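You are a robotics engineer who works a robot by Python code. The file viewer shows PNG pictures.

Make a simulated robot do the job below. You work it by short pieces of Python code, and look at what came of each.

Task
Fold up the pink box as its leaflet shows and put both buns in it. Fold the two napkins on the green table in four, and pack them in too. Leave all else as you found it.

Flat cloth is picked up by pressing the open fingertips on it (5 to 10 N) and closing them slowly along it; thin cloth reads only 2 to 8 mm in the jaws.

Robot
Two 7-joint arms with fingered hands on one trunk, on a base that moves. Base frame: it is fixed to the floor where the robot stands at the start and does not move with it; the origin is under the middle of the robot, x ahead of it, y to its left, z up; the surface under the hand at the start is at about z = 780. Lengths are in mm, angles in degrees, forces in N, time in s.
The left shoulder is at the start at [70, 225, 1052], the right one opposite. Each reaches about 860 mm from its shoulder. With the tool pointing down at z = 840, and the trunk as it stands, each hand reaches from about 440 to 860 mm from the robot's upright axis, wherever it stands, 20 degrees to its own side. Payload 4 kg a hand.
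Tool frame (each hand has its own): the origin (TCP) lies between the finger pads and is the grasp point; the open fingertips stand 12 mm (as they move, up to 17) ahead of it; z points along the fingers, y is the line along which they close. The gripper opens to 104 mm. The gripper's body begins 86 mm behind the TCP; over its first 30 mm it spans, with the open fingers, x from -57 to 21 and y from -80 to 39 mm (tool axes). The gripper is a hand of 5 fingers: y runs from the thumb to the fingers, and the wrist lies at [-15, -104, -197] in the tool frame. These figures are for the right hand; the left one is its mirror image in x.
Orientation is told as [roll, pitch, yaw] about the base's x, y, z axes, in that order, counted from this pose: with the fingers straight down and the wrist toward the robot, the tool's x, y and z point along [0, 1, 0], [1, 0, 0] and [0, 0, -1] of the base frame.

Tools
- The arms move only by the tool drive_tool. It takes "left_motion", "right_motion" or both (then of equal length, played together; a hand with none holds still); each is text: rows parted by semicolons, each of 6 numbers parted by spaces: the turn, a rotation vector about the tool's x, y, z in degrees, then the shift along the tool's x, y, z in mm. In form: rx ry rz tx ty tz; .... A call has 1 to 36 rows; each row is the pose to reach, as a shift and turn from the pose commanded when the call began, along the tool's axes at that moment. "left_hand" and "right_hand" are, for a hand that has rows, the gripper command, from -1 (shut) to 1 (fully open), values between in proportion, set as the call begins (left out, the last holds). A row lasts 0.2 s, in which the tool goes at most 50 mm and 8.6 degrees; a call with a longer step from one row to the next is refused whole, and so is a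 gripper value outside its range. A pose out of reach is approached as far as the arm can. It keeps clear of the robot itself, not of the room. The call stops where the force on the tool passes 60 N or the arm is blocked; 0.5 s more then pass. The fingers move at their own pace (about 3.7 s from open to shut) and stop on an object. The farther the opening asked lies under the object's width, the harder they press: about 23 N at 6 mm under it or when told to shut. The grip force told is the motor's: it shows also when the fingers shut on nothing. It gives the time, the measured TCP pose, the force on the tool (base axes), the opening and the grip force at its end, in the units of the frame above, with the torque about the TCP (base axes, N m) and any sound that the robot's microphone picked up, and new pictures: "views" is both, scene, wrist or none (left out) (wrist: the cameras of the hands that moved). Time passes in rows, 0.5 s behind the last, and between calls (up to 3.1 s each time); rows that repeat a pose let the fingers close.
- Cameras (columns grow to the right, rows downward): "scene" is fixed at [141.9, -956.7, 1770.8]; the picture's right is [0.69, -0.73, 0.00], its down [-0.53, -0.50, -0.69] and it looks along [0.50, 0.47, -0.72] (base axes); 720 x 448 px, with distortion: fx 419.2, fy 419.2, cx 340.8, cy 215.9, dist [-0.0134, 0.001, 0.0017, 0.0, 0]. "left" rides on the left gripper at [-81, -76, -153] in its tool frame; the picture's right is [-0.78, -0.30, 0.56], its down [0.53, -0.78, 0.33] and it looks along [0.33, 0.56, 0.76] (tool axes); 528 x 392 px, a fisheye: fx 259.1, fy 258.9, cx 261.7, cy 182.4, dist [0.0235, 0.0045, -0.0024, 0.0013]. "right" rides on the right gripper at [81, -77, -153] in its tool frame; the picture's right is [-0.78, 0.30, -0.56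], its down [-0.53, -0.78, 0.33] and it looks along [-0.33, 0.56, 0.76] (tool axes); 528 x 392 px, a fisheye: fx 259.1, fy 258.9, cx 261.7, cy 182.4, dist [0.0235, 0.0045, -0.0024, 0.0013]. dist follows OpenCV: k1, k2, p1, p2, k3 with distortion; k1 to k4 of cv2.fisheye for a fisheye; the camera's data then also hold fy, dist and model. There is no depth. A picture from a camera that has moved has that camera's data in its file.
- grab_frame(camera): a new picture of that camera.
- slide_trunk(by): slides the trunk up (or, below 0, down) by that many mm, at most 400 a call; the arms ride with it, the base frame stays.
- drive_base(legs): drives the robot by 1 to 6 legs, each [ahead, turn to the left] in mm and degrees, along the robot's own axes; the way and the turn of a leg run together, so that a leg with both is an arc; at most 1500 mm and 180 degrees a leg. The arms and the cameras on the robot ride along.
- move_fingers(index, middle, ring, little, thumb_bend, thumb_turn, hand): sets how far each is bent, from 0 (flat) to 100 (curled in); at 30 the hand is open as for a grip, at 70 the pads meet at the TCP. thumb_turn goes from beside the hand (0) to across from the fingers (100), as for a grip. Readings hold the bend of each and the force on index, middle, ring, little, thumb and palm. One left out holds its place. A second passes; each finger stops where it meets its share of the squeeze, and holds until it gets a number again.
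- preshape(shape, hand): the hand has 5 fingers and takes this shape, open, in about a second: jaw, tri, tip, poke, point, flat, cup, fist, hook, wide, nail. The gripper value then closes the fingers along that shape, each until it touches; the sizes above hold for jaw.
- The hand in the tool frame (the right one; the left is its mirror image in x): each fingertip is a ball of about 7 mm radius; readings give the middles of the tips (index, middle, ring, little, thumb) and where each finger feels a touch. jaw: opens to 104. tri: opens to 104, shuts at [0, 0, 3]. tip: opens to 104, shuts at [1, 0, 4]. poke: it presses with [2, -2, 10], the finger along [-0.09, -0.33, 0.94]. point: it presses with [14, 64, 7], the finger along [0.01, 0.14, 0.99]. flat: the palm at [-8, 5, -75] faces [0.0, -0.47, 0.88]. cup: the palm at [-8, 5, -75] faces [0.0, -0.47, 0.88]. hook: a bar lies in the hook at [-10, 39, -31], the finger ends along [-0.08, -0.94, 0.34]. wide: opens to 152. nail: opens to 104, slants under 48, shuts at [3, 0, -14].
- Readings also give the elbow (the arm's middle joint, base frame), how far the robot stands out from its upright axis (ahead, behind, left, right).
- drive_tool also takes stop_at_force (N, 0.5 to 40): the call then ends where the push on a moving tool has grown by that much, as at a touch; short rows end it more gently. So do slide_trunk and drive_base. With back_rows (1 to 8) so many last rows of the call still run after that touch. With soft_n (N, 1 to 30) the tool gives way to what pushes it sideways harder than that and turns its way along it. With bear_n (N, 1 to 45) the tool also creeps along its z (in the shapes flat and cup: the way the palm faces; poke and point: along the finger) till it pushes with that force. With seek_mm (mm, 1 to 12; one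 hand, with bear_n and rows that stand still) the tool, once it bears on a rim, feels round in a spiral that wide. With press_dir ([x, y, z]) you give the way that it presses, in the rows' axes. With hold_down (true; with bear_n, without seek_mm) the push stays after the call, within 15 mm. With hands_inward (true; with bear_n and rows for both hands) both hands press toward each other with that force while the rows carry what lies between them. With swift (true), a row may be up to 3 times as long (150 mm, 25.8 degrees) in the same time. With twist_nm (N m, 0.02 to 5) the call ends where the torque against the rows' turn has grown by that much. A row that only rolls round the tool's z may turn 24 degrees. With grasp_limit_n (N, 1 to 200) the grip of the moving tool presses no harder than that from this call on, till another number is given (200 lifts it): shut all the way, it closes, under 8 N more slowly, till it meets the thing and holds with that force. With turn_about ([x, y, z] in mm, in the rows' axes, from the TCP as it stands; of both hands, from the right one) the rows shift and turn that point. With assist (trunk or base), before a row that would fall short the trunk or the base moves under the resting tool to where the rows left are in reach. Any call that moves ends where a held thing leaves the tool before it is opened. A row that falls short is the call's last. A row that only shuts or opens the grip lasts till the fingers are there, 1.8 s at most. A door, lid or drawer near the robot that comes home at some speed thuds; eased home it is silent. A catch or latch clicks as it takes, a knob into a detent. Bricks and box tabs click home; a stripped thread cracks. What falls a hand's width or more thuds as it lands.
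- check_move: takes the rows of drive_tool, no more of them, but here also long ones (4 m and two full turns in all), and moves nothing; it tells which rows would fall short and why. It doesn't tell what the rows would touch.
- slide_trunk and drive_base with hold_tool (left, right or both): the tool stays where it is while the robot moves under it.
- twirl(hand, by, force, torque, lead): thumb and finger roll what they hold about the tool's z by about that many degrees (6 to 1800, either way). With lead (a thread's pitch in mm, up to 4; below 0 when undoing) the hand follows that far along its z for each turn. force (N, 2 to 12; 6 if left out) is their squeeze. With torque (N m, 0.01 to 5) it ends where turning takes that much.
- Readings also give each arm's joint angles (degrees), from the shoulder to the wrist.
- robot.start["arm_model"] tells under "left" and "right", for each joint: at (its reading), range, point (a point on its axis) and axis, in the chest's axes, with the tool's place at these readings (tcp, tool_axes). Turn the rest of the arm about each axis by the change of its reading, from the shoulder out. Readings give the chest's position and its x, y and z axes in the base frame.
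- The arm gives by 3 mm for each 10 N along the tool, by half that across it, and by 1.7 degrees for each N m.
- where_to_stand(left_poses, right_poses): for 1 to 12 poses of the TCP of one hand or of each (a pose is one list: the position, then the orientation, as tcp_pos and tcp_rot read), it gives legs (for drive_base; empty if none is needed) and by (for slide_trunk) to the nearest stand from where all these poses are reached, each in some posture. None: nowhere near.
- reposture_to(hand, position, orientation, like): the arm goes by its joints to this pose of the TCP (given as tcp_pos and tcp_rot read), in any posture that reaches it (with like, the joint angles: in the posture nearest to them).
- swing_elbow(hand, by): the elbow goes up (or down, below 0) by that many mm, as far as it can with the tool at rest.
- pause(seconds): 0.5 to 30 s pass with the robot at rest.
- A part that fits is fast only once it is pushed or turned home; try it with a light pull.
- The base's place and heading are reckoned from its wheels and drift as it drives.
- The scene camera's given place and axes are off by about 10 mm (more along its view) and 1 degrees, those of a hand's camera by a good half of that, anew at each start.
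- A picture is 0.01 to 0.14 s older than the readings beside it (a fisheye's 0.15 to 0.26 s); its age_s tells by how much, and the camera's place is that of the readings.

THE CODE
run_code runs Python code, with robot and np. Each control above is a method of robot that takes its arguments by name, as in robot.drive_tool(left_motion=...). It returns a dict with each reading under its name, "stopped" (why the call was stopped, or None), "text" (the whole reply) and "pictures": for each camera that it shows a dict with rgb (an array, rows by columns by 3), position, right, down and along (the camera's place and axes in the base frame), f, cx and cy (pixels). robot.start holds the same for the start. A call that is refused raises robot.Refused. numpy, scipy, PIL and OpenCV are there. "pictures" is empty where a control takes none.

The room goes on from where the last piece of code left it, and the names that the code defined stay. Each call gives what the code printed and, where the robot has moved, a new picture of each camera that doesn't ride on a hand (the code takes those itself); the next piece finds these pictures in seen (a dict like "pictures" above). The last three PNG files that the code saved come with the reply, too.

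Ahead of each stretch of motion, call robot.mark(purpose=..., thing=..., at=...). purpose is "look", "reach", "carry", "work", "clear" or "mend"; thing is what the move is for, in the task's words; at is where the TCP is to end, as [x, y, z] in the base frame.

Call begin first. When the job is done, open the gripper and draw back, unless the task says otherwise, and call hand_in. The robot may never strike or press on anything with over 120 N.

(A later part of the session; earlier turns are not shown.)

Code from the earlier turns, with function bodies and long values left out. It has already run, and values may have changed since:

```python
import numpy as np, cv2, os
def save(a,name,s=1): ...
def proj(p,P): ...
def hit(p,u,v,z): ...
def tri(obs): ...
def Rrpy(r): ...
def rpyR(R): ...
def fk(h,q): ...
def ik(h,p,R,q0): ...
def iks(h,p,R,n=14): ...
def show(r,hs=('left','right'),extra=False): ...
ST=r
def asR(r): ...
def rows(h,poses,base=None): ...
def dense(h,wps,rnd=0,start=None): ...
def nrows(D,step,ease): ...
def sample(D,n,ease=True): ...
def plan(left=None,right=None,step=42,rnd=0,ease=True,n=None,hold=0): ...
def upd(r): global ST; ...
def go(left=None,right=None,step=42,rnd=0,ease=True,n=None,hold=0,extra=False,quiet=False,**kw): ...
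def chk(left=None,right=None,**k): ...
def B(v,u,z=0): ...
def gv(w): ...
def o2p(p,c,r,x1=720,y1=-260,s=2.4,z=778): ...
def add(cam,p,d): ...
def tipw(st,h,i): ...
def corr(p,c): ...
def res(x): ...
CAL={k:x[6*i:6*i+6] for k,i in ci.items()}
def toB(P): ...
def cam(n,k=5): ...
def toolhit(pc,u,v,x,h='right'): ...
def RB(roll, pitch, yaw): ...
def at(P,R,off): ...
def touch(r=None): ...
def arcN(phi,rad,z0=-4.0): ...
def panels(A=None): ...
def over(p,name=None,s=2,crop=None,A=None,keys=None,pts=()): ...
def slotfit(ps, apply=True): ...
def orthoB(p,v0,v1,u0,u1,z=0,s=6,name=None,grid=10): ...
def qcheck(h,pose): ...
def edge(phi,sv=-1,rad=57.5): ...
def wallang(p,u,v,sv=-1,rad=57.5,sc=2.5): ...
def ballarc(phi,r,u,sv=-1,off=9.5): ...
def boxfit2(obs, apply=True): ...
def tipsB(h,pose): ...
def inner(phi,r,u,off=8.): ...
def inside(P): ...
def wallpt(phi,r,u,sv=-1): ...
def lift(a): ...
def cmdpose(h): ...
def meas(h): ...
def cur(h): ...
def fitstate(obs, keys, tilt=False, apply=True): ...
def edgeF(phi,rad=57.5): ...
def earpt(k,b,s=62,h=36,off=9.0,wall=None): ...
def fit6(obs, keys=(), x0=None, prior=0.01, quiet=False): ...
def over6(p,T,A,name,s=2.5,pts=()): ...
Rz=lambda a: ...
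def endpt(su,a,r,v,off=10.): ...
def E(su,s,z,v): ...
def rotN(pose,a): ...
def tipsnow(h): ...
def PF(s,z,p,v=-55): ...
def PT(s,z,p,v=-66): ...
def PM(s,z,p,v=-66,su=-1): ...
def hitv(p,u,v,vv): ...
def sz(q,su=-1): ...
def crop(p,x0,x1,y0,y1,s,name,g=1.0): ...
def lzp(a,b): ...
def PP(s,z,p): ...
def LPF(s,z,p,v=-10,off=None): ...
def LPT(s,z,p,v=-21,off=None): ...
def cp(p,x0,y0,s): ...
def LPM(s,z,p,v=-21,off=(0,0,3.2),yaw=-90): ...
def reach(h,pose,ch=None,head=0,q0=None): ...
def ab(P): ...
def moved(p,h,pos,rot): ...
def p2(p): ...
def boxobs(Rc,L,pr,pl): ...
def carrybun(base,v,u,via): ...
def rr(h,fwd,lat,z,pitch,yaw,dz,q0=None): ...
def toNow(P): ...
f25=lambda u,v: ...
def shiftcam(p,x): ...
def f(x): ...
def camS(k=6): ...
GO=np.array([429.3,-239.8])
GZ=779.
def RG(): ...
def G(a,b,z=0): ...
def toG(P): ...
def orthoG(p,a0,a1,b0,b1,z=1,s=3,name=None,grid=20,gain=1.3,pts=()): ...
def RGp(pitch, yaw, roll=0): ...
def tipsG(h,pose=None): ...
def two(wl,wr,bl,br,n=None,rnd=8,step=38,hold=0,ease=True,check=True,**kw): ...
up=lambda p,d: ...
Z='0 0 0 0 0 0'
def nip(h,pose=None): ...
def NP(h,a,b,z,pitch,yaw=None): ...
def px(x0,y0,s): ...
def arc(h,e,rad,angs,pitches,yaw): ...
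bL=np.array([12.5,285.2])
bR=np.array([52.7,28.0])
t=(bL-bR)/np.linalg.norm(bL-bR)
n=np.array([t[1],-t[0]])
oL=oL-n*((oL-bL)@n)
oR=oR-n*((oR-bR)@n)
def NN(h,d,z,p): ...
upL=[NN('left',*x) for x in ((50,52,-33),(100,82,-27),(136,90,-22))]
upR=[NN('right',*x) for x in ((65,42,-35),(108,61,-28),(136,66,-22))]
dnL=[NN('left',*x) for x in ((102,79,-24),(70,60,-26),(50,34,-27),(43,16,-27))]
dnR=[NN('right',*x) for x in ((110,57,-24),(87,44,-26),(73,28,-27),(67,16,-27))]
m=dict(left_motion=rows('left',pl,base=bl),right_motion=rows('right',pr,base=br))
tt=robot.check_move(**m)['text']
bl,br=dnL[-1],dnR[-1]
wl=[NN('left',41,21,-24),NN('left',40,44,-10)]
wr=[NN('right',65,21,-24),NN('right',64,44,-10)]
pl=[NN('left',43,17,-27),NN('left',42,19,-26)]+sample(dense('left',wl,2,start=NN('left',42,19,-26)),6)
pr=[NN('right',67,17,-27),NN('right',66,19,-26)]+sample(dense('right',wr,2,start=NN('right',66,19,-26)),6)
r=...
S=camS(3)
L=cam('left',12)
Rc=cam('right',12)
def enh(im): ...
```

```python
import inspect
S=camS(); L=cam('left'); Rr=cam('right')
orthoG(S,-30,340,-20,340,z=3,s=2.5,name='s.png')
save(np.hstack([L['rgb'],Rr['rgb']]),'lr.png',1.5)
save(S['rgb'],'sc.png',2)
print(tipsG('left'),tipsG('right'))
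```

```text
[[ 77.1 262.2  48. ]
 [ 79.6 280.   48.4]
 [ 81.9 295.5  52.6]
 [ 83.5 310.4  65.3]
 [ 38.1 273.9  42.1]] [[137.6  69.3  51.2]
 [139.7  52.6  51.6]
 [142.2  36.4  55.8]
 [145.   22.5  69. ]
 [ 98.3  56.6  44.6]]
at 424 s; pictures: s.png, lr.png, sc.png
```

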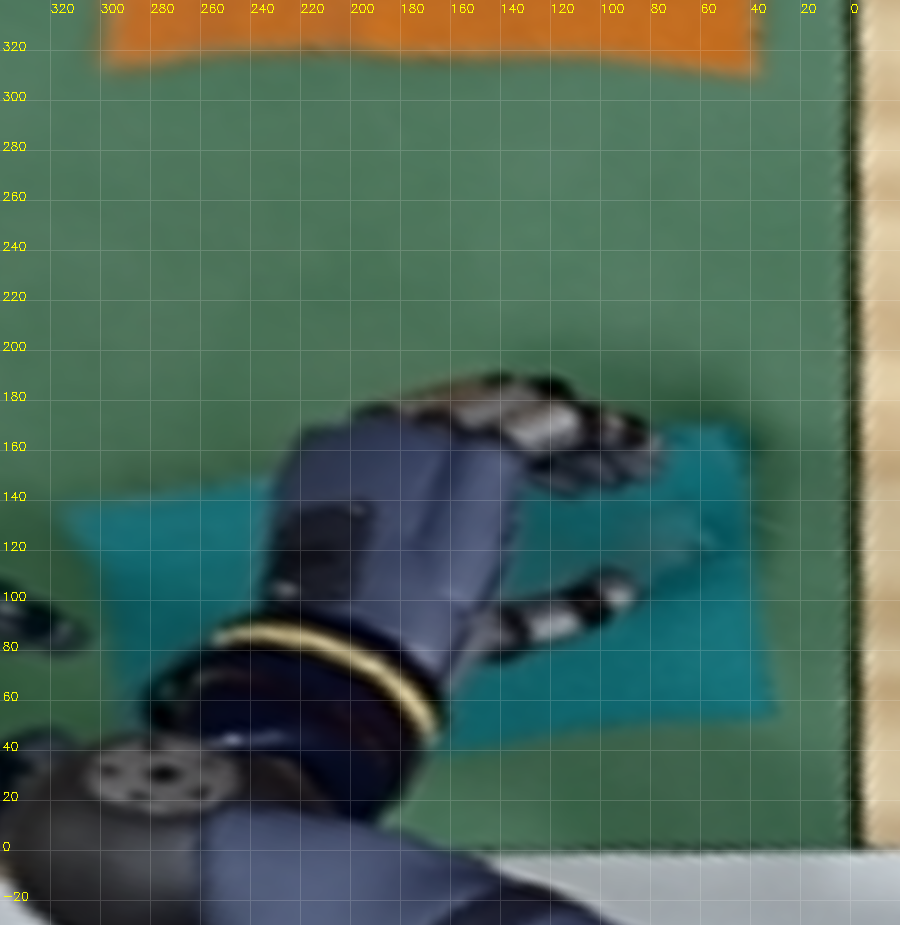

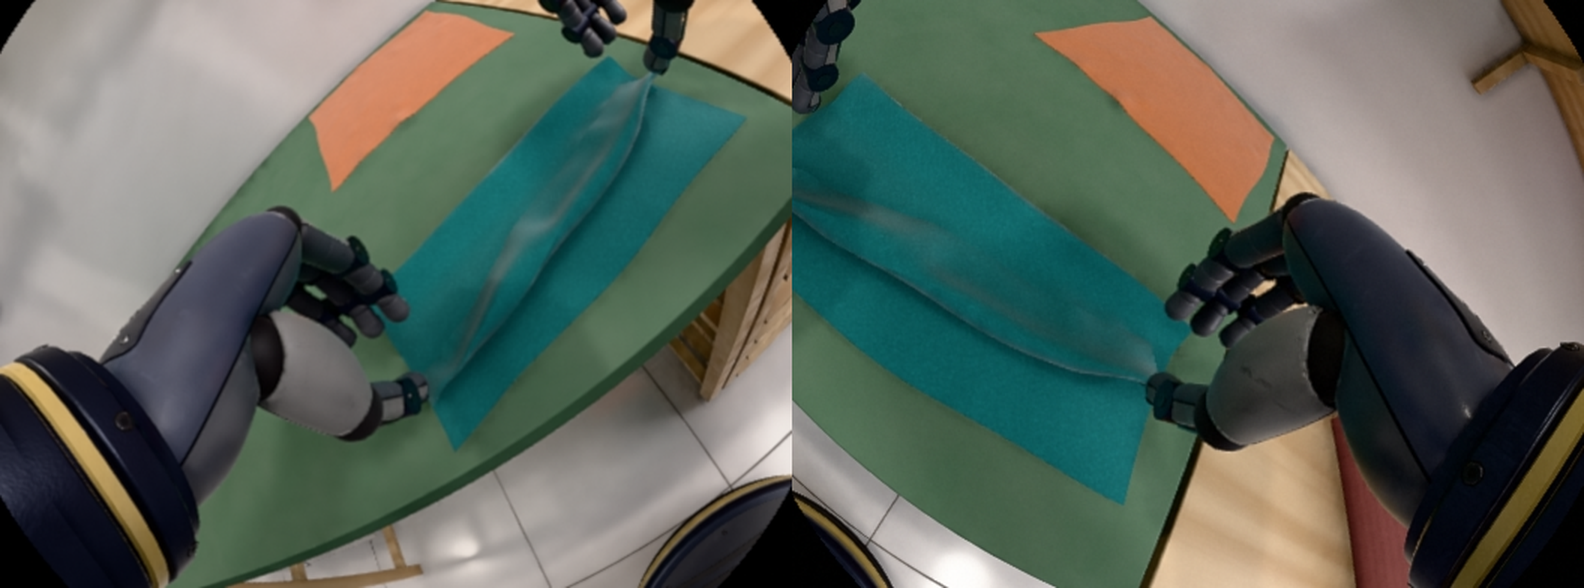

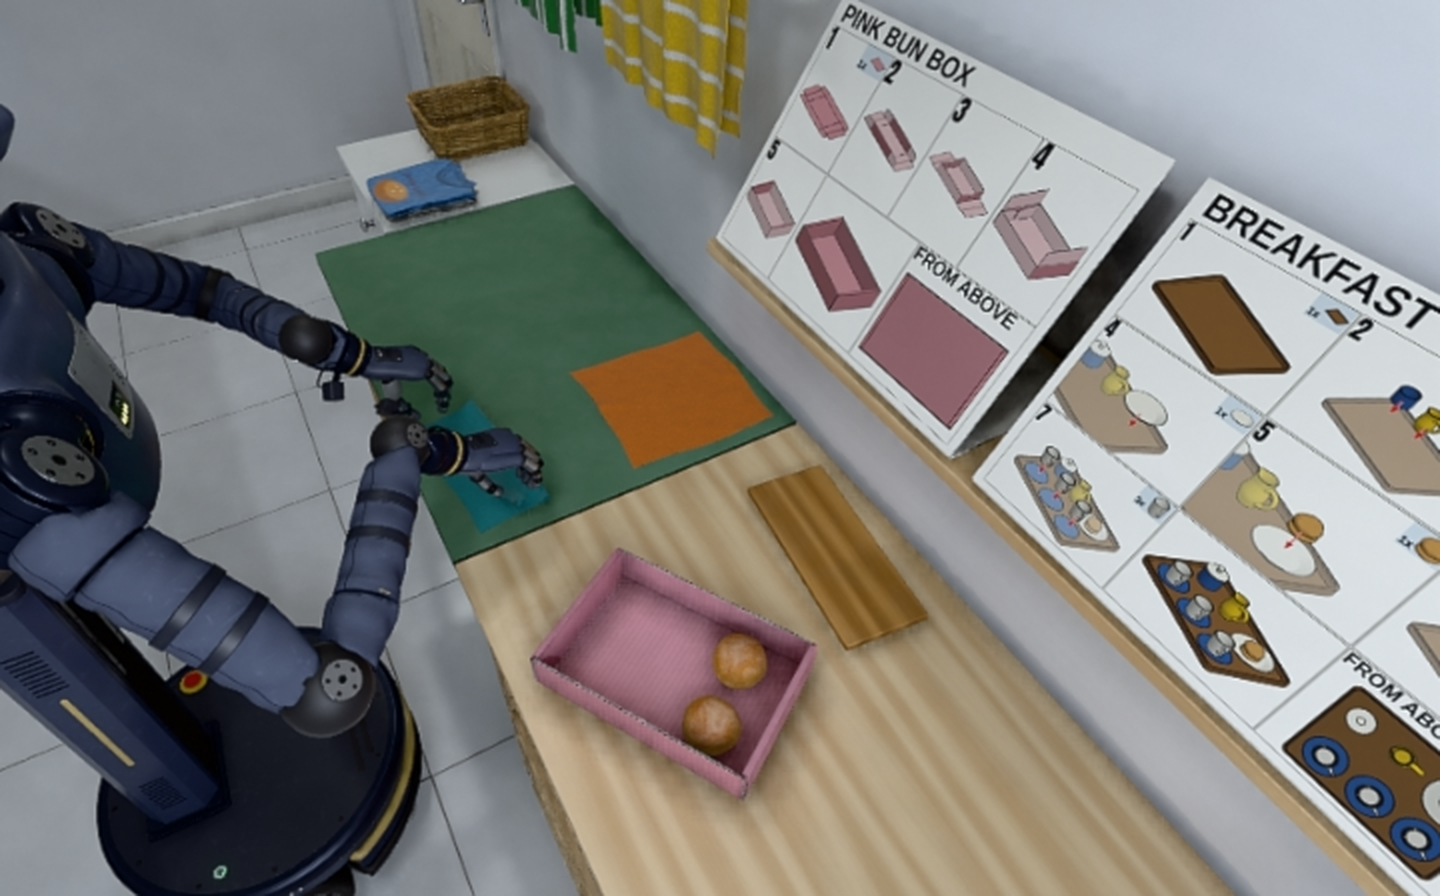

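```python
L=cam('left',10); Rr=cam('right',10)
a=np.clip(np.asarray(L['rgb'],float)[20:320,240:510]*1.5,0,255).astype(np.uint8)
save(enh(cv2.resize(a,None,fx=4,fy=4,interpolation=cv2.INTER_CUBIC)),'l.png')
a=np.clip(np.asarray(Rr['rgb'],float)[40:350,0:290]*1.9,0,255).astype(np.uint8)
save(enh(cv2.resize(a,None,fx=4,fy=4,interpolation=cv2.INTER_CUBIC)),'r.png')
print(toG(L['position']),toG(Rr['position']))
```

```text
[-56.16633115 200.87303932 189.81085699] [  6.93079107 124.87389746 183.49704789]
at 424 s; pictures: l.png, r.png
```

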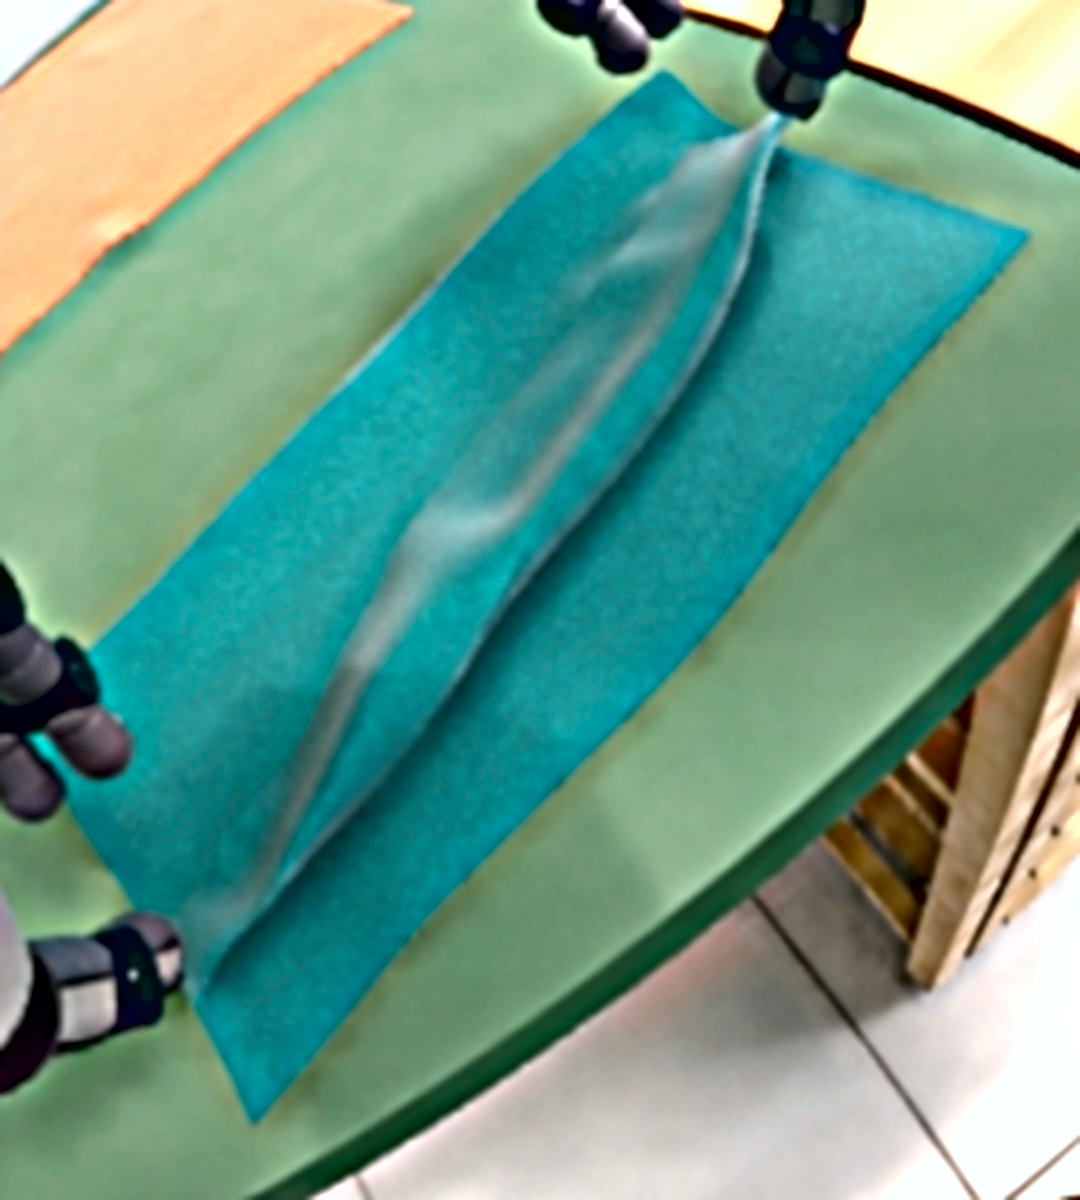

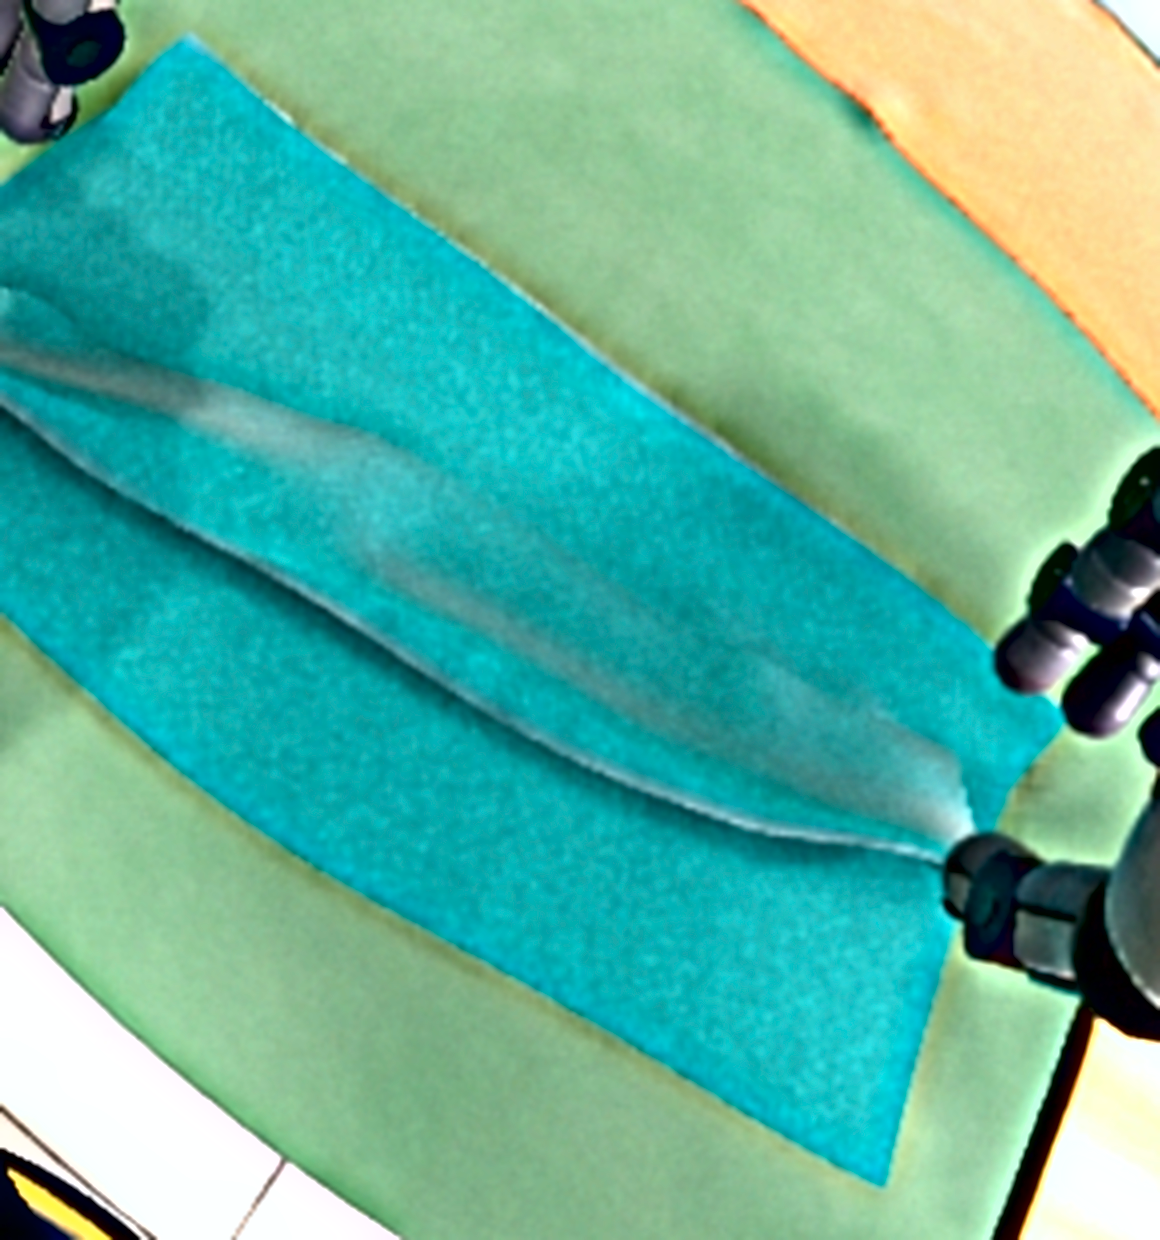

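```python
fl=px(240,20,4); fr=px(0,40,4)
def tg(obs): X,e=tri(obs); return toG(X).round(1),np.round(e,1)
print('tip',tg([(L,*fl(778,118)),(Rr,*fr(960,858))]))
print('bottom corner R',tg([(L,*fl(1028,235)),(Rr,*fr(886,1186))]))
print('fold R',tg([(L,*fl(666,72)),(Rr,*fr(1062,718))]))
print('flap corner',tg([(L,*fl(700,146)),(Rr,*fr(955,762))]))
print('hump',tg([(L,*fl(470,522)),(Rr,*fr(380,520))]))
# project thumb
T=meas('right'); th=T[0]+T[1]@np.array(ST['right_fingertips'][4]); 
print((proj(L,th[None])[0]-[240,20])*4,(proj(Rr,th[None])[0]-[0,40])*4)
# U-bend line: epipolar matching
lineL=np.array([(775,135),(762,185),(750,250),(720,320),(670,395),(620,465),(550,550),(500,615),(450,690),(400,755),(340,820),(280,890),(215,975)],float)
lineR=np.array([(0,402),(90,470),(200,535),(330,612),(450,690),(560,752),(660,797),(760,828),(860,840),(940,858)],float)
def dens(l,n=400): 
    s=np.r_[0,np.cumsum(np.linalg.norm(np.diff(l,axis=0),axis=1))]; t=np.linspace(0,s[-1],n); return np.c_[np.interp(t,s,l[:,0]),np.interp(t,s,l[:,1])]
dL=dens(lineL)
for q in lineR:
    best=min(((sum(tri([(L,*fl(*u)),(Rr,*fr(*q))])[1]),tuple(u)) for u in dL))
    print(q,np.round(best[1]),tg([(L,*fl(*best[1])),(Rr,*fr(*q))]))
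S=camS(12); crop(S,205,295,185,280,11,'s.png',1.6)
```

```text
tip (array([106. ,  54.6,  28.1]), array([0.1, 0.1]))
bottom corner R (array([53.2, 26.6, -1. ]), array([1.3, 1.3]))
fold R (array([165.4,  38.7,  11.7]), array([0.1, 0.1]))
flap corner (array([138. ,  56.3,   7.5]), array([0.2, 0.2]))
hump (array([ 91.6, 176.3,   9.9]), array([0.6, 0.6]))
[780.39838151  73.22148411] [988.15046066 862.13691465]
[  0. 402.] [327. 835.] (array([ 52.3, 241. ,  10.3]), array([0., 0.]))
[ 90. 470.] [401. 754.] (array([ 57.6, 219.3,   9.1]), array([0., 0.]))
[200. 535.] [471. 659.] (array([ 64.7, 196.1,   9.3]), array([0., 0.]))
[330. 612.] [549. 551.] (array([ 70.9, 169.2,  11.9]), array([0., 0.]))
[450. 690.] [621. 464.] (array([ 75.4, 144.9,  12.4]), array([0., 0.]))
[560. 752.] [677. 385.] (array([ 78.9, 123.6,  15.3]), array([0., 0.]))
[660. 797.] [717. 325.] (array([ 85.4, 105. ,  13.3]), array([0., 0.]))
[760. 828.] [745. 262.] (array([92.9, 86.8, 13.7]), array([0., 0.]))
[860. 840.] [758. 205.] (array([106.1,  67.7,  10.3]), array([0., 0.]))
[940. 858.] [775. 135.] (array([105.6,  56.9,  24.6]), array([0.1, 0.1]))
at 424 s; pictures: s.png
```

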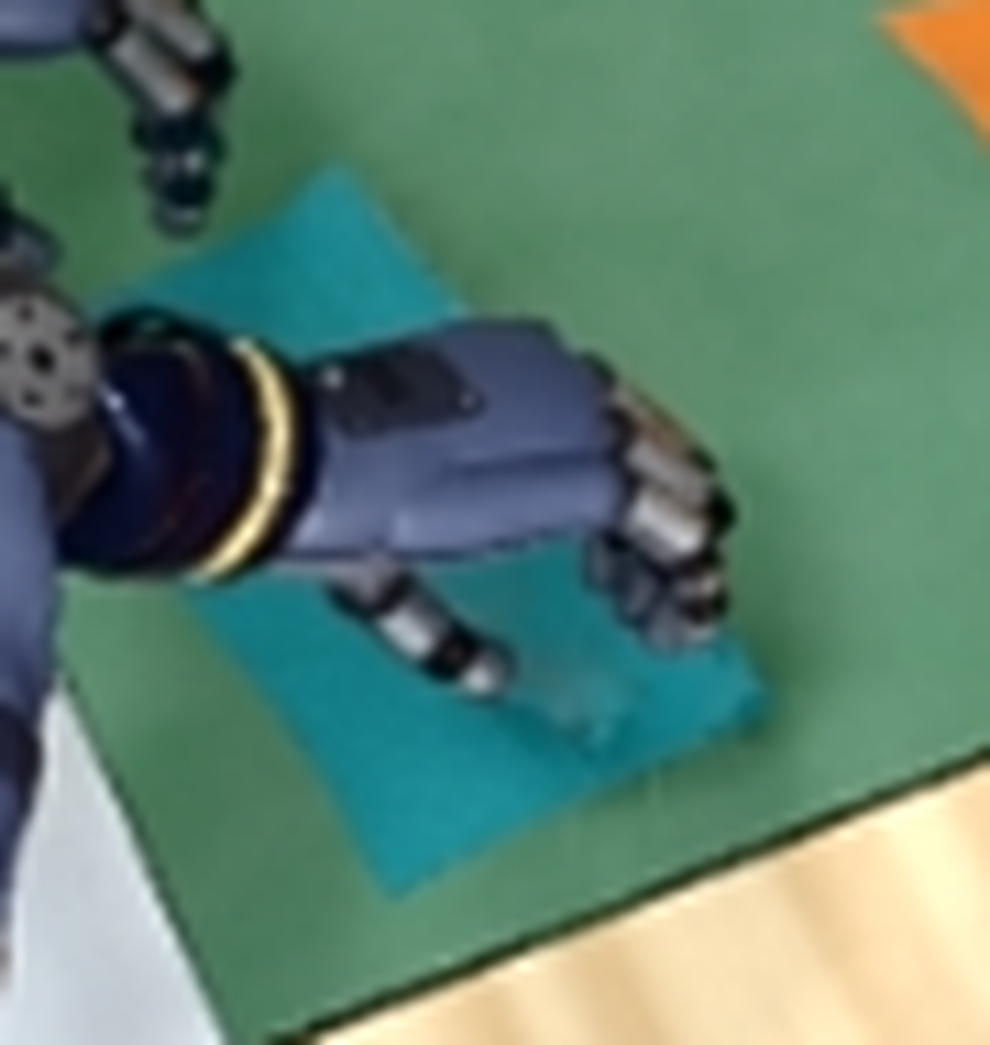

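```python
print(ST['left_fingertips'],ST['right_fingertips'])
fs=px(205,185,11)
print('fold L',tg([(S,*fs(340,165)),(Rr,*fr(190,37))]),'fold R',tg([(S,*fs(768,700)),(L,*fl(666,72)),(Rr,*fr(1062,718))]))
for z in (8,11,14):
    print(z,[tuple(toG(hit(Rr,*fr(*q),z))[:2].round(0)) for q in [(190,37),(280,112),(400,205),(530,300),(660,400),(800,503),(920,590),(990,645),(1062,718)]])
    print(z,[tuple(toG(hit(L,*fl(*q),z))[:2].round(0)) for q in [(92,652),(200,540),(350,380),(450,268),(520,195),(600,125),(666,72)]])
print('left edge',[tuple(toG(hit(L,*fl(*q),1))[:2].round(0)) for q in [(255,1124),(195,995),(130,900),(65,805)]])
# teal at the start
P0=corr(robot.start['pictures']['scene'],CAL['scene']) if 'scene' in CAL else None
crop(robot.start['pictures']['scene'],170,410,120,300,5,'s0.png',1.3)
for yaw in (60,75,90,100):
    t=robot.check_move(right_motion=rows('right',[NP('right',140,165,60,0,yaw),NP('right',140,165,8,0,yaw),NP('right',140,165,200,0,yaw)],base=wr[-1]))['text']; print(yaw,t[:400])
```

```text
[[-6.3, 20.1, 4.1], [11.7, 20.2, 4.1], [27.4, 21.1, 0.3], [42.7, 22.8, -11.9], [-0.1, -20.5, 3.1]] [[6.1, 21.0, 3.4], [-10.7, 20.2, 3.4], [-27.2, 20.6, -0.2], [-41.8, 23.2, -12.7], [0.5, -20.4, 3.0]]
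fold L (array([134.1, 298.6,  15.2]), array([1.2, 1.2])) fold R (array([166.6,  38.4,  11.3]), array([1.2, 0.6, 0.6]))
8 [(np.float64(724.0), np.float64(1101.0)), (np.float64(745.0), np.float64(916.0)), (np.float64(776.0), np.float64(705.0)), (np.float64(810.0), np.float64(501.0)), (np.float64(835.0), np.float64(300.0)), (np.float64(865.0), np.float64(90.0)), (np.float64(891.0), np.float64(-97.0)), (np.float64(901.0), np.float64(-216.0)), (np.float64(888.0), np.float64(-354.0))]
8 [(np.float64(994.0), np.float64(571.0)), (np.float64(1024.0), np.float64(353.0)), (np.float64(1073.0), np.float64(46.0)), (np.float64(1116.0), np.float64(-180.0)), (np.float64(1139.0), np.float64(-344.0)), (np.float64(1143.0), np.float64(-523.0)), (np.float64(1139.0), np.float64(-674.0))]
11 [(np.float64(722.0), np.float64(1098.0)), (np.float64(743.0), np.float64(914.0)), (np.float64(773.0), np.float64(703.0)), (np.float64(808.0), np.float64(500.0)), (np.float64(833.0), np.float64(300.0)), (np.float64(862.0), np.float64(90.0)), (np.float64(889.0), np.float64(-97.0)), (np.float64(898.0), np.float64(-215.0)), (np.float64(885.0), np.float64(-352.0))]
11 [(np.float64(991.0), np.float64(570.0)), (np.float64(1021.0), np.float64(353.0)), (np.float64(1069.0), np.float64(46.0)), (np.float64(1112.0), np.float64(-179.0)), (np.float64(1135.0), np.float64(-342.0)), (np.float64(1139.0), np.float64(-521.0)), (np.float64(1135.0), np.float64(-671.0))]
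14 [(np.float64(719.0), np.float64(1095.0)), (np.float64(741.0), np.float64(911.0)), (np.float64(771.0), np.float64(701.0)), (np.float64(805.0), np.float64(498.0)), (np.float64(830.0), np.float64(299.0)), (np.float64(860.0), np.float64(90.0)), (np.float64(886.0), np.float64(-96.0)), (np.float64(895.0), np.float64(-213.0)), (np.float64(882.0), np.float64(-351.0))]
14 [(np.float64(988.0), np.float64(569.0)), (np.float64(1017.0), np.float64(352.0)), (np.float64(1065.0), np.float64(47.0)), (np.float64(1109.0), np.float64(-178.0)), (np.float64(1132.0), np.float64(-340.0)), (np.float64(1136.0), np.float64(-519.0)), (np.float64(1131.0), np.float64(-669.0))]
left edge [(np.float64(293.0), np.float64(635.0)), (np.float64(462.0), np.float64(638.0)), (np.float64(620.0), np.float64(667.0)), (np.float64(807.0), np.float64(703.0))]
60 every row is in reach
right fingertips at the last pose, as now bent (base frame): [[628.0, -104.0, 981.0], [640.0, -117.0, 981.0], [650.0, -129.0, 985.0], [663.0, -138.0, 997.0], [602.0, -136.0, 982.0]]
75 every row is in reach
right fingertips at the last pose, as now bent (base frame): [[622.0, -101.0, 981.0], [636.0, -110.0, 981.0], [650.0, -119.0, 985.0], [664.0, -124.0, 997.0], [605.0, -139.0, 982.0]]
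90 every row is in reach
right fingertips at the last pose, as now bent (base frame): [[615.0, -99.0, 981.0], [632.0, -105.0, 981.0], [647.0, -109.0, 985.0], [662.0, -111.0, 997.0], [609.0, -140.0, 982.0]]
100 every row is in reach
right fingertips at the last pose, as now bent (base frame): [[611.0, -99.0, 981.0], [628.0, -102.0, 981.0], [644.0, -104.0, 985.0], [659.0, -103.0, 997.0], [611.0, -141.0, 982.0]]
at 424 s; pictures: scene, s0.png
```

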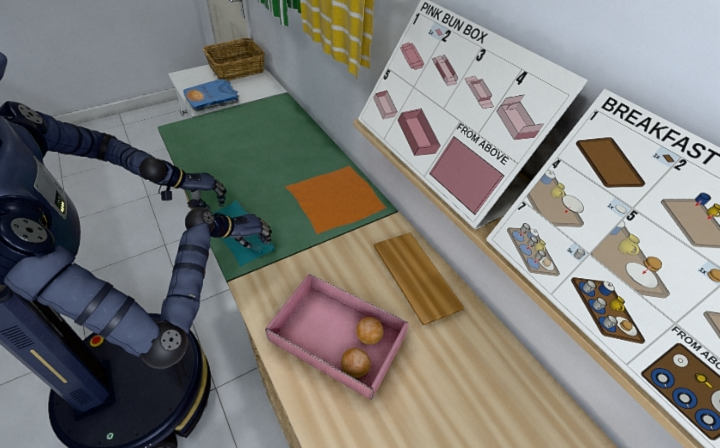

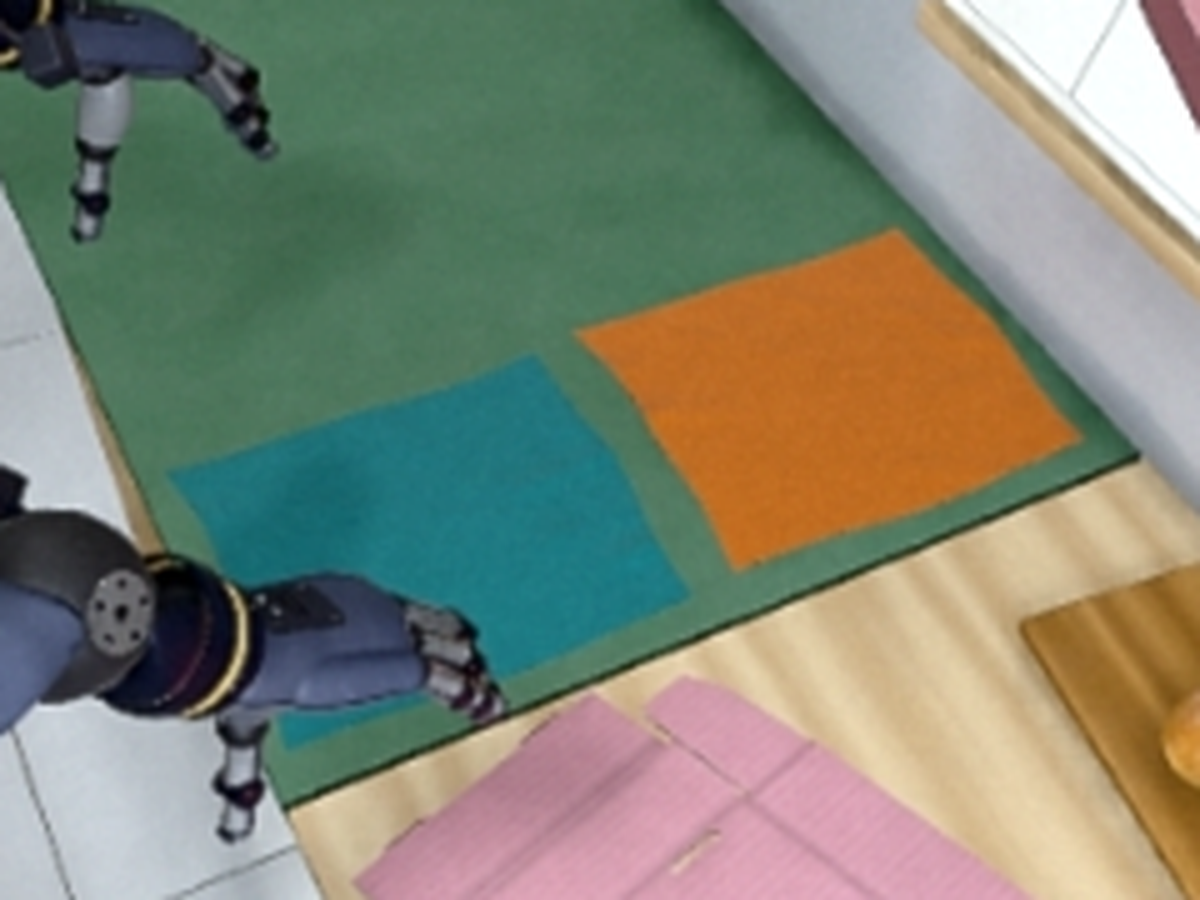

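```python
def hg(p,uv,z): return [round(float(x),1) for x in toG(hit(p,*uv,GZ+z))[:2]]
for z in (10,14):
    print(z,[hg(Rr,fr(*q),z) for q in [(190,37),(280,112),(400,205),(530,300),(660,400),(800,503),(920,590),(990,645),(1062,718)]])
    print(z,[hg(L,fl(*q),z) for q in [(92,652),(200,540),(350,380),(450,268),(520,195),(600,125),(666,72)]])
print('left edge',[hg(L,fl(*q),1) for q in [(255,1124),(195,995),(130,900),(65,805)]])
print('near edge',[hg(L,fl(*q),1) for q in [(255,1124),(430,918),(570,775),(700,645),(850,440),(1028,235)]])
f0=px(170,120,5)
T0=np.array([hg(S,f0(*q),1) for q in [(168,472),(535,354),(690,596),(286,748)]]); print(T0,[np.linalg.norm(T0[i]-T0[i-1]).round() for i in range(4)])
O0=np.array([hg(S,f0(*q),1) for q in [(576,331),(897,229),(1084,440),(736,572)]]); print(O0,[np.linalg.norm(O0[i]-O0[i-1]).round() for i in range(4)])
print(GZ,GO,np.degrees(np.arctan2(RG()[1,0],RG()[0,0])))
print(nip('left'),nip('right'))
```

```text
10 [[137.2, 302.3], [141.1, 268.7], [146.7, 230.3], [152.9, 193.2], [157.5, 156.8], [162.9, 118.5], [167.7, 84.5], [169.4, 63.0], [167.0, 37.8]]
10 [[140.4, 270.2], [146.0, 229.4], [155.1, 171.8], [163.2, 129.6], [167.5, 99.0], [168.3, 65.3], [167.4, 37.1]]
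14 [[134.2, 298.2], [138.0, 265.4], [143.5, 227.8], [149.6, 191.6], [154.0, 156.1], [159.3, 118.6], [164.0, 85.4], [165.7, 64.4], [163.3, 39.8]]
14 [[136.0, 268.7], [141.5, 228.8], [150.4, 172.4], [158.3, 131.2], [162.5, 101.3], [163.3, 68.4], [162.5, 40.8]]
left edge [[11.9, 285.5], [44.8, 286.2], [75.7, 291.9], [112.3, 298.8]]
near edge [[11.9, 285.5], [28.0, 233.6], [34.1, 195.0], [37.5, 158.7], [48.7, 103.3], [52.9, 29.4]]
[[ 19.9 299.9]
 [280.2 292. ]
 [276.8  33.8]
 [ 16.   40. ]] [np.float64(260.0), np.float64(260.0), np.float64(258.0), np.float64(261.0)]
[[315.5 300.9]
 [575.1 292.8]
 [572.8  33.3]
 [311.3  38.1]] [np.float64(263.0), np.float64(260.0), np.float64(260.0), np.float64(262.0)]
779.0 [ 429.3 -239.8] -17.6
[ 55.1 273.2  44.2] [113.3  59.2  44.2]
at 424 s; pictures: none, as the robot has not moved
```

```python
def TP(a,b,z,pitch,yaw): return (G(a,b,z),RGp(pitch,yaw))
bl,br=wl[-1],wr[-1]
gl=TP(130.5,275,13.5,0,-2.5); gr=TP(158,60,14,0,17.5)
robot.mark(purpose='mend',thing='teal napkin',at=list(up(gr,10)[0]))
wl=[TP(118,275,45,-2,-3),up(gl,10)]; wr=[TP(150,60,46,-2,16),up(gr,10)]
r=two(wl,wr,bl,br,step=22,left_hand=gv(29),right_hand=gv(29))
L=cam('left'); Rr=cam('right')
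save(np.hstack([np.clip(L['rgb']*1.3,0,255),np.clip(Rr['rgb']*1.6,0,255)]),'lr.png',1.8)
print(tipsG('left'),tipsG('right'))
```

```text
t 425.6 stopped: None
  left [637.3, -17.4, 802.7] [0.1, 0.0, -20.1] F [0.0, -3.0, 0.5] w 27.2 gf 0.1 ff [0.0, 0.0, 0.1, 0.0, 0.0, 0.1]
    tips [[-5.9, 20.7, 4.0], [10.8, 21.1, 4.0], [28.0, 21.8, 0.2], [42.7, 24.3, -11.9], [-0.1, -21.8, 2.4]] bend [59.0, 59.0, 59.0, 59.0, 60.0, 100.0] q [39.0, 29.8, -55.8, 104.8, 18.6, -80.3, 54.8] elb [453.0, 325.0, 949.0]
  right [598.5, -231.4, 803.4] [-0.1, -0.1, -0.1] F [-0.8, 3.1, 0.8] w 28.2 gf 0.1 ff [0.0, 0.0, 0.1, 0.0, 0.1, 0.0]
    tips [[6.0, 22.2, 3.7], [-10.6, 20.5, 3.6], [-26.8, 22.0, -0.4], [-41.2, 24.4, -12.6], [0.1, -22.3, 2.4]] bend [59.0, 59.0, 59.0, 59.0, 59.0, 100.0] q [45.0, 32.4, -58.5, 97.2, 32.4, -66.3, 36.7] elb [227.0, -403.0, 975.0]
  > left joints allow a turn about the tool's z of: [210.0, -70.0]
  > right joints allow a turn about the tool's z of: [80.0, -140.0]
[[151.4 268.1  19.7]
 [152.6 284.8  19.7]
 [154.  301.9  23.5]
 [157.2 316.5  35.7]
 [109.2 275.7  21.3]] [[178.1  71.6  20.7]
 [181.5  55.2  20.9]
 [187.8  40.2  24.9]
 [194.4  27.2  37.1]
 [137.4  52.6  22. ]]
at 426 s; pictures: scene, lr.png
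```

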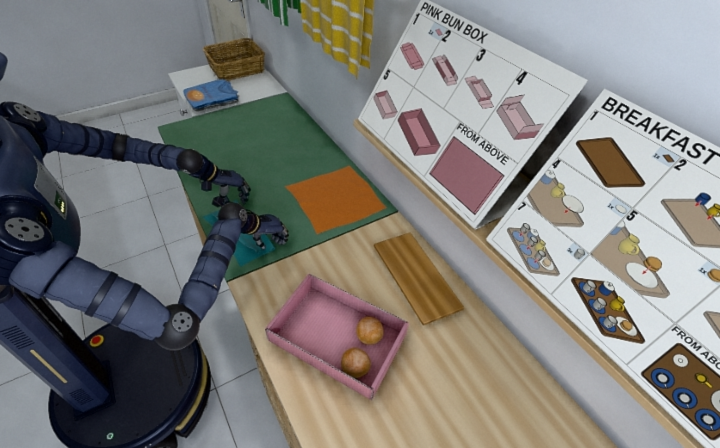

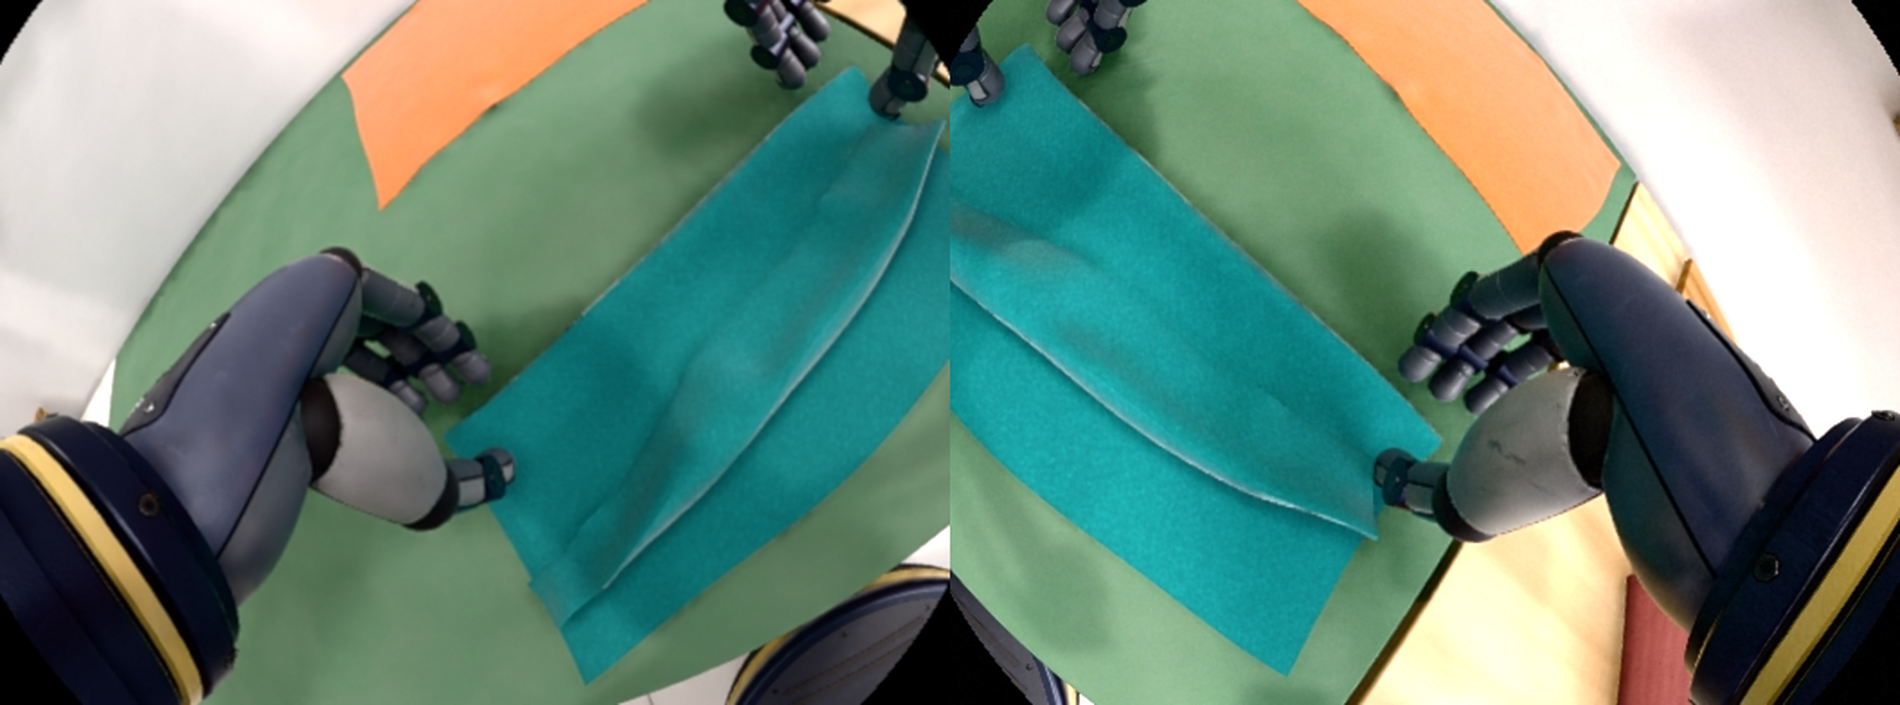

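```python
bl,br=wl[-1],wr[-1]
gl=TP(130,275,12.5,0,-2.5); gr=TP(160,60,13,0,17.5)
wl=[gl]; wr=[TP(161,60,19,0,17.5),gr]
robot.mark(purpose='mend',thing='teal napkin',at=list(gr[0]))
r=two(wl,wr,bl,br,n=3,rnd=0)
touch()
L=cam('left'); Rr=cam('right')
save(np.hstack([np.clip(L['rgb']*1.3,0,255),np.clip(Rr['rgb']*1.6,0,255)]),'lr.png',1.8)
print(tipsG('left'),tipsG('right'))
```

```text
t 426.4 stopped: None
  left [636.8, -17.3, 793.2] [0.1, -0.1, -20.1] F [-0.1, -2.5, 2.0] w 27.5 gf 0.1 ff [0.0, 0.0, 0.0, 0.1, 0.1, 0.1]
    tips [[-5.9, 20.7, 4.0], [10.8, 21.1, 4.0], [28.0, 21.8, 0.2], [42.7, 24.3, -11.9], [-0.1, -21.8, 2.4]] bend [59.0, 59.0, 59.0, 59.0, 60.0, 100.0] q [38.1, 29.7, -56.2, 103.9, 17.7, -78.9, 55.0] elb [450.0, 325.0, 946.0]
  right [600.3, -231.6, 793.7] [-0.1, -0.1, -0.2] F [0.9, 1.3, 2.7] w 28.2 gf 0.0 ff [0.0, 0.0, 0.1, 0.0, 0.0, 0.0]
    tips [[6.0, 22.2, 3.7], [-10.6, 20.5, 3.6], [-26.8, 22.0, -0.4], [-41.2, 24.4, -12.6], [0.1, -22.3, 2.4]] bend [59.0, 59.0, 59.0, 59.0, 59.0, 100.0] q [44.3, 31.8, -58.8, 95.7, 31.7, -64.9, 36.5] elb [226.0, -400.0, 972.0]
  > left joints allow a turn about the tool's z of: [210.0, -60.0]
  > right joints allow a turn about the tool's z of: [90.0, -130.0]
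[]
[[150.9 268.   10.2]
 [152.1 284.7  10.3]
 [153.5 301.8  14.1]
 [156.6 316.4  26.2]
 [108.7 275.7  11.8]] [[179.9  71.9  11. ]
 [183.3  55.5  11.2]
 [189.5  40.5  15.2]
 [196.1  27.5  27.4]
 [139.2  52.9  12.3]]
at 426 s; pictures: scene, lr.png
```

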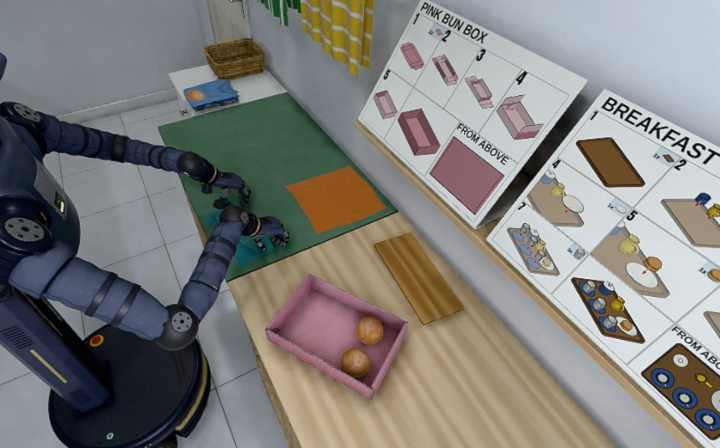

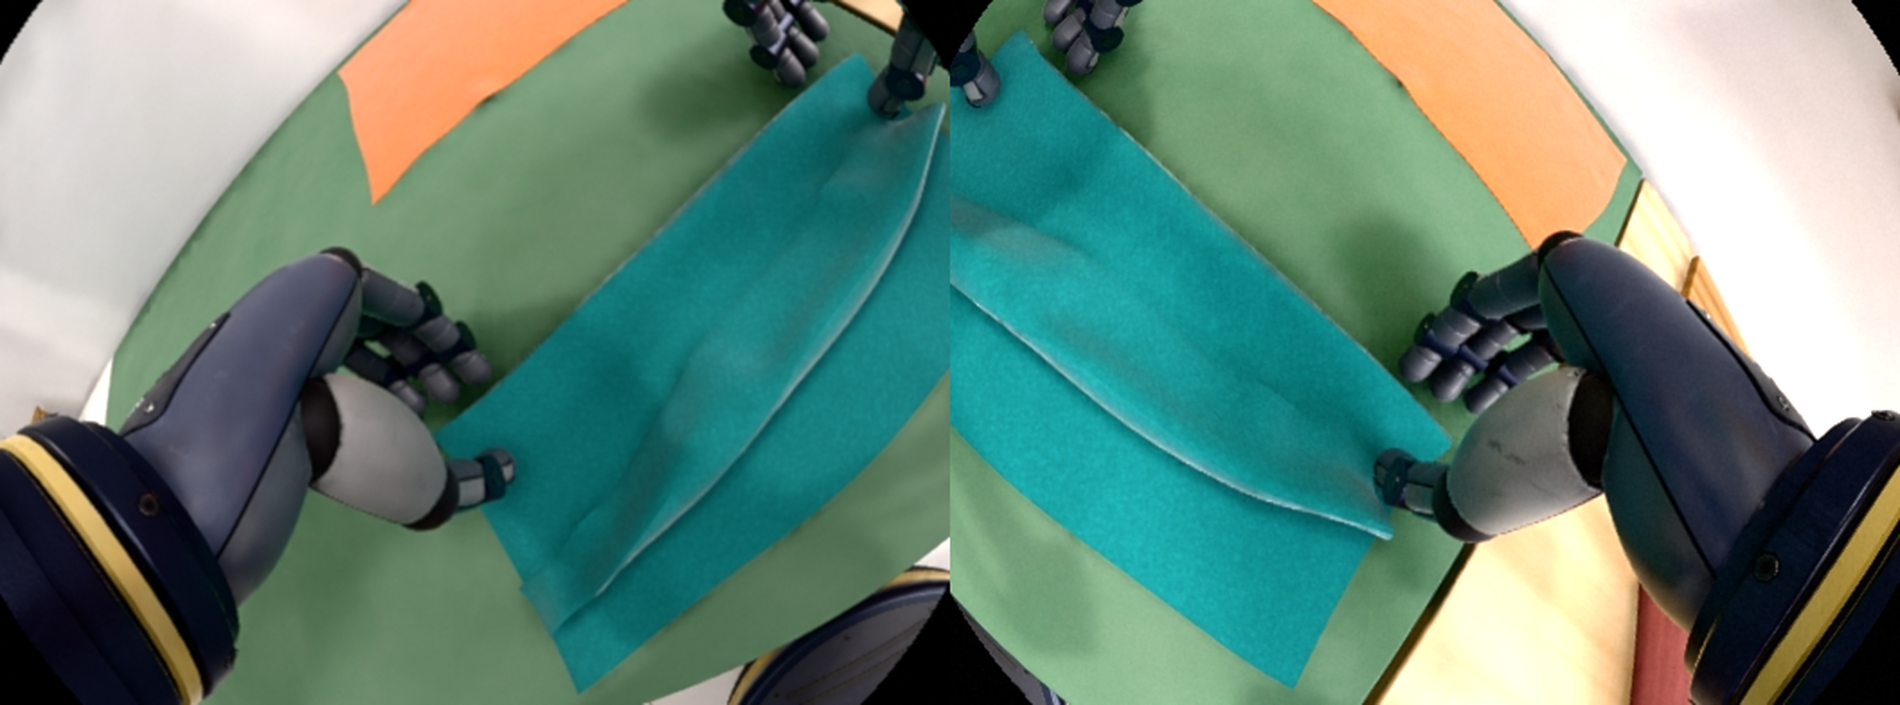

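```python
bl,br=wl[-1],wr[-1]
robot.mark(purpose='mend',thing='teal napkin',at=list(gr[0]))
r=upd(robot.drive_tool(left_motion=Z,right_motion=Z,left_hand=-1,right_hand=-1)); show(r,extra=True)
L=cam('left'); Rr=cam('right')
save(np.hstack([np.clip(L['rgb']*1.3,0,255),np.clip(Rr['rgb']*1.6,0,255)]),'lr.png',1.8)
a=np.hstack([np.clip(L['rgb'][170:320,200:350]*1.7,0,255),np.clip(Rr['rgb'][170:320,170:320]*2.0,0,255)]); save(a,'z.png',6)
print(tipsG('left'),tipsG('right'))
```

```text
t 428.5 stopped: None
  left [636.6, -16.9, 793.4] [0.1, -0.2, -20.1] F [1.2, -3.1, 3.3] w 0.0 gf 23.0 ff [0.1, 1.2, 0.0, 0.0, 0.0, 0.0]
    tips [[-8.0, 4.4, 5.3], [11.2, 5.3, 4.6], [28.1, 0.3, 0.4], [42.6, 1.6, -12.3], [-0.7, -7.5, 3.9]] bend [68.0, 70.0, 72.0, 72.0, 70.0, 100.0] q [38.1, 29.7, -56.1, 104.0, 17.5, -78.9, 55.1] elb [450.0, 326.0, 946.0]
  right [601.1, -230.6, 795.1] [0.0, -0.3, -0.1] F [0.7, 1.8, 2.7] w 0.0 gf 23.2 ff [0.0, 0.1, 0.1, 0.0, 0.0, 0.0]
    tips [[6.3, 2.2, 3.6], [-12.7, 0.8, 4.0], [-26.8, 0.1, 1.1], [-42.2, 0.9, -12.0], [-0.7, -7.6, 3.6]] bend [70.0, 71.0, 71.0, 72.0, 70.0, 100.0] q [44.4, 31.8, -58.7, 95.8, 31.7, -64.8, 36.5] elb [227.0, -400.0, 972.0]
  > left joints allow a turn about the tool's z of: [210.0, -60.0]
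  > right joints allow a turn about the tool's z of: [90.0, -130.0]
[[134.3 267.    9.1]
 [136.  286.1   9.8]
 [131.7 303.2  14.1]
 [133.6 317.6  26.8]
 [122.7 274.8  10.5]] [[161.2  67.4  12.5]
 [165.6  48.9  12.1]
 [169.1  35.2  15. ]
 [174.5  20.7  28.1]
 [154.   57.8  12.5]]
at 429 s; pictures: scene, lr.png, z.png
```

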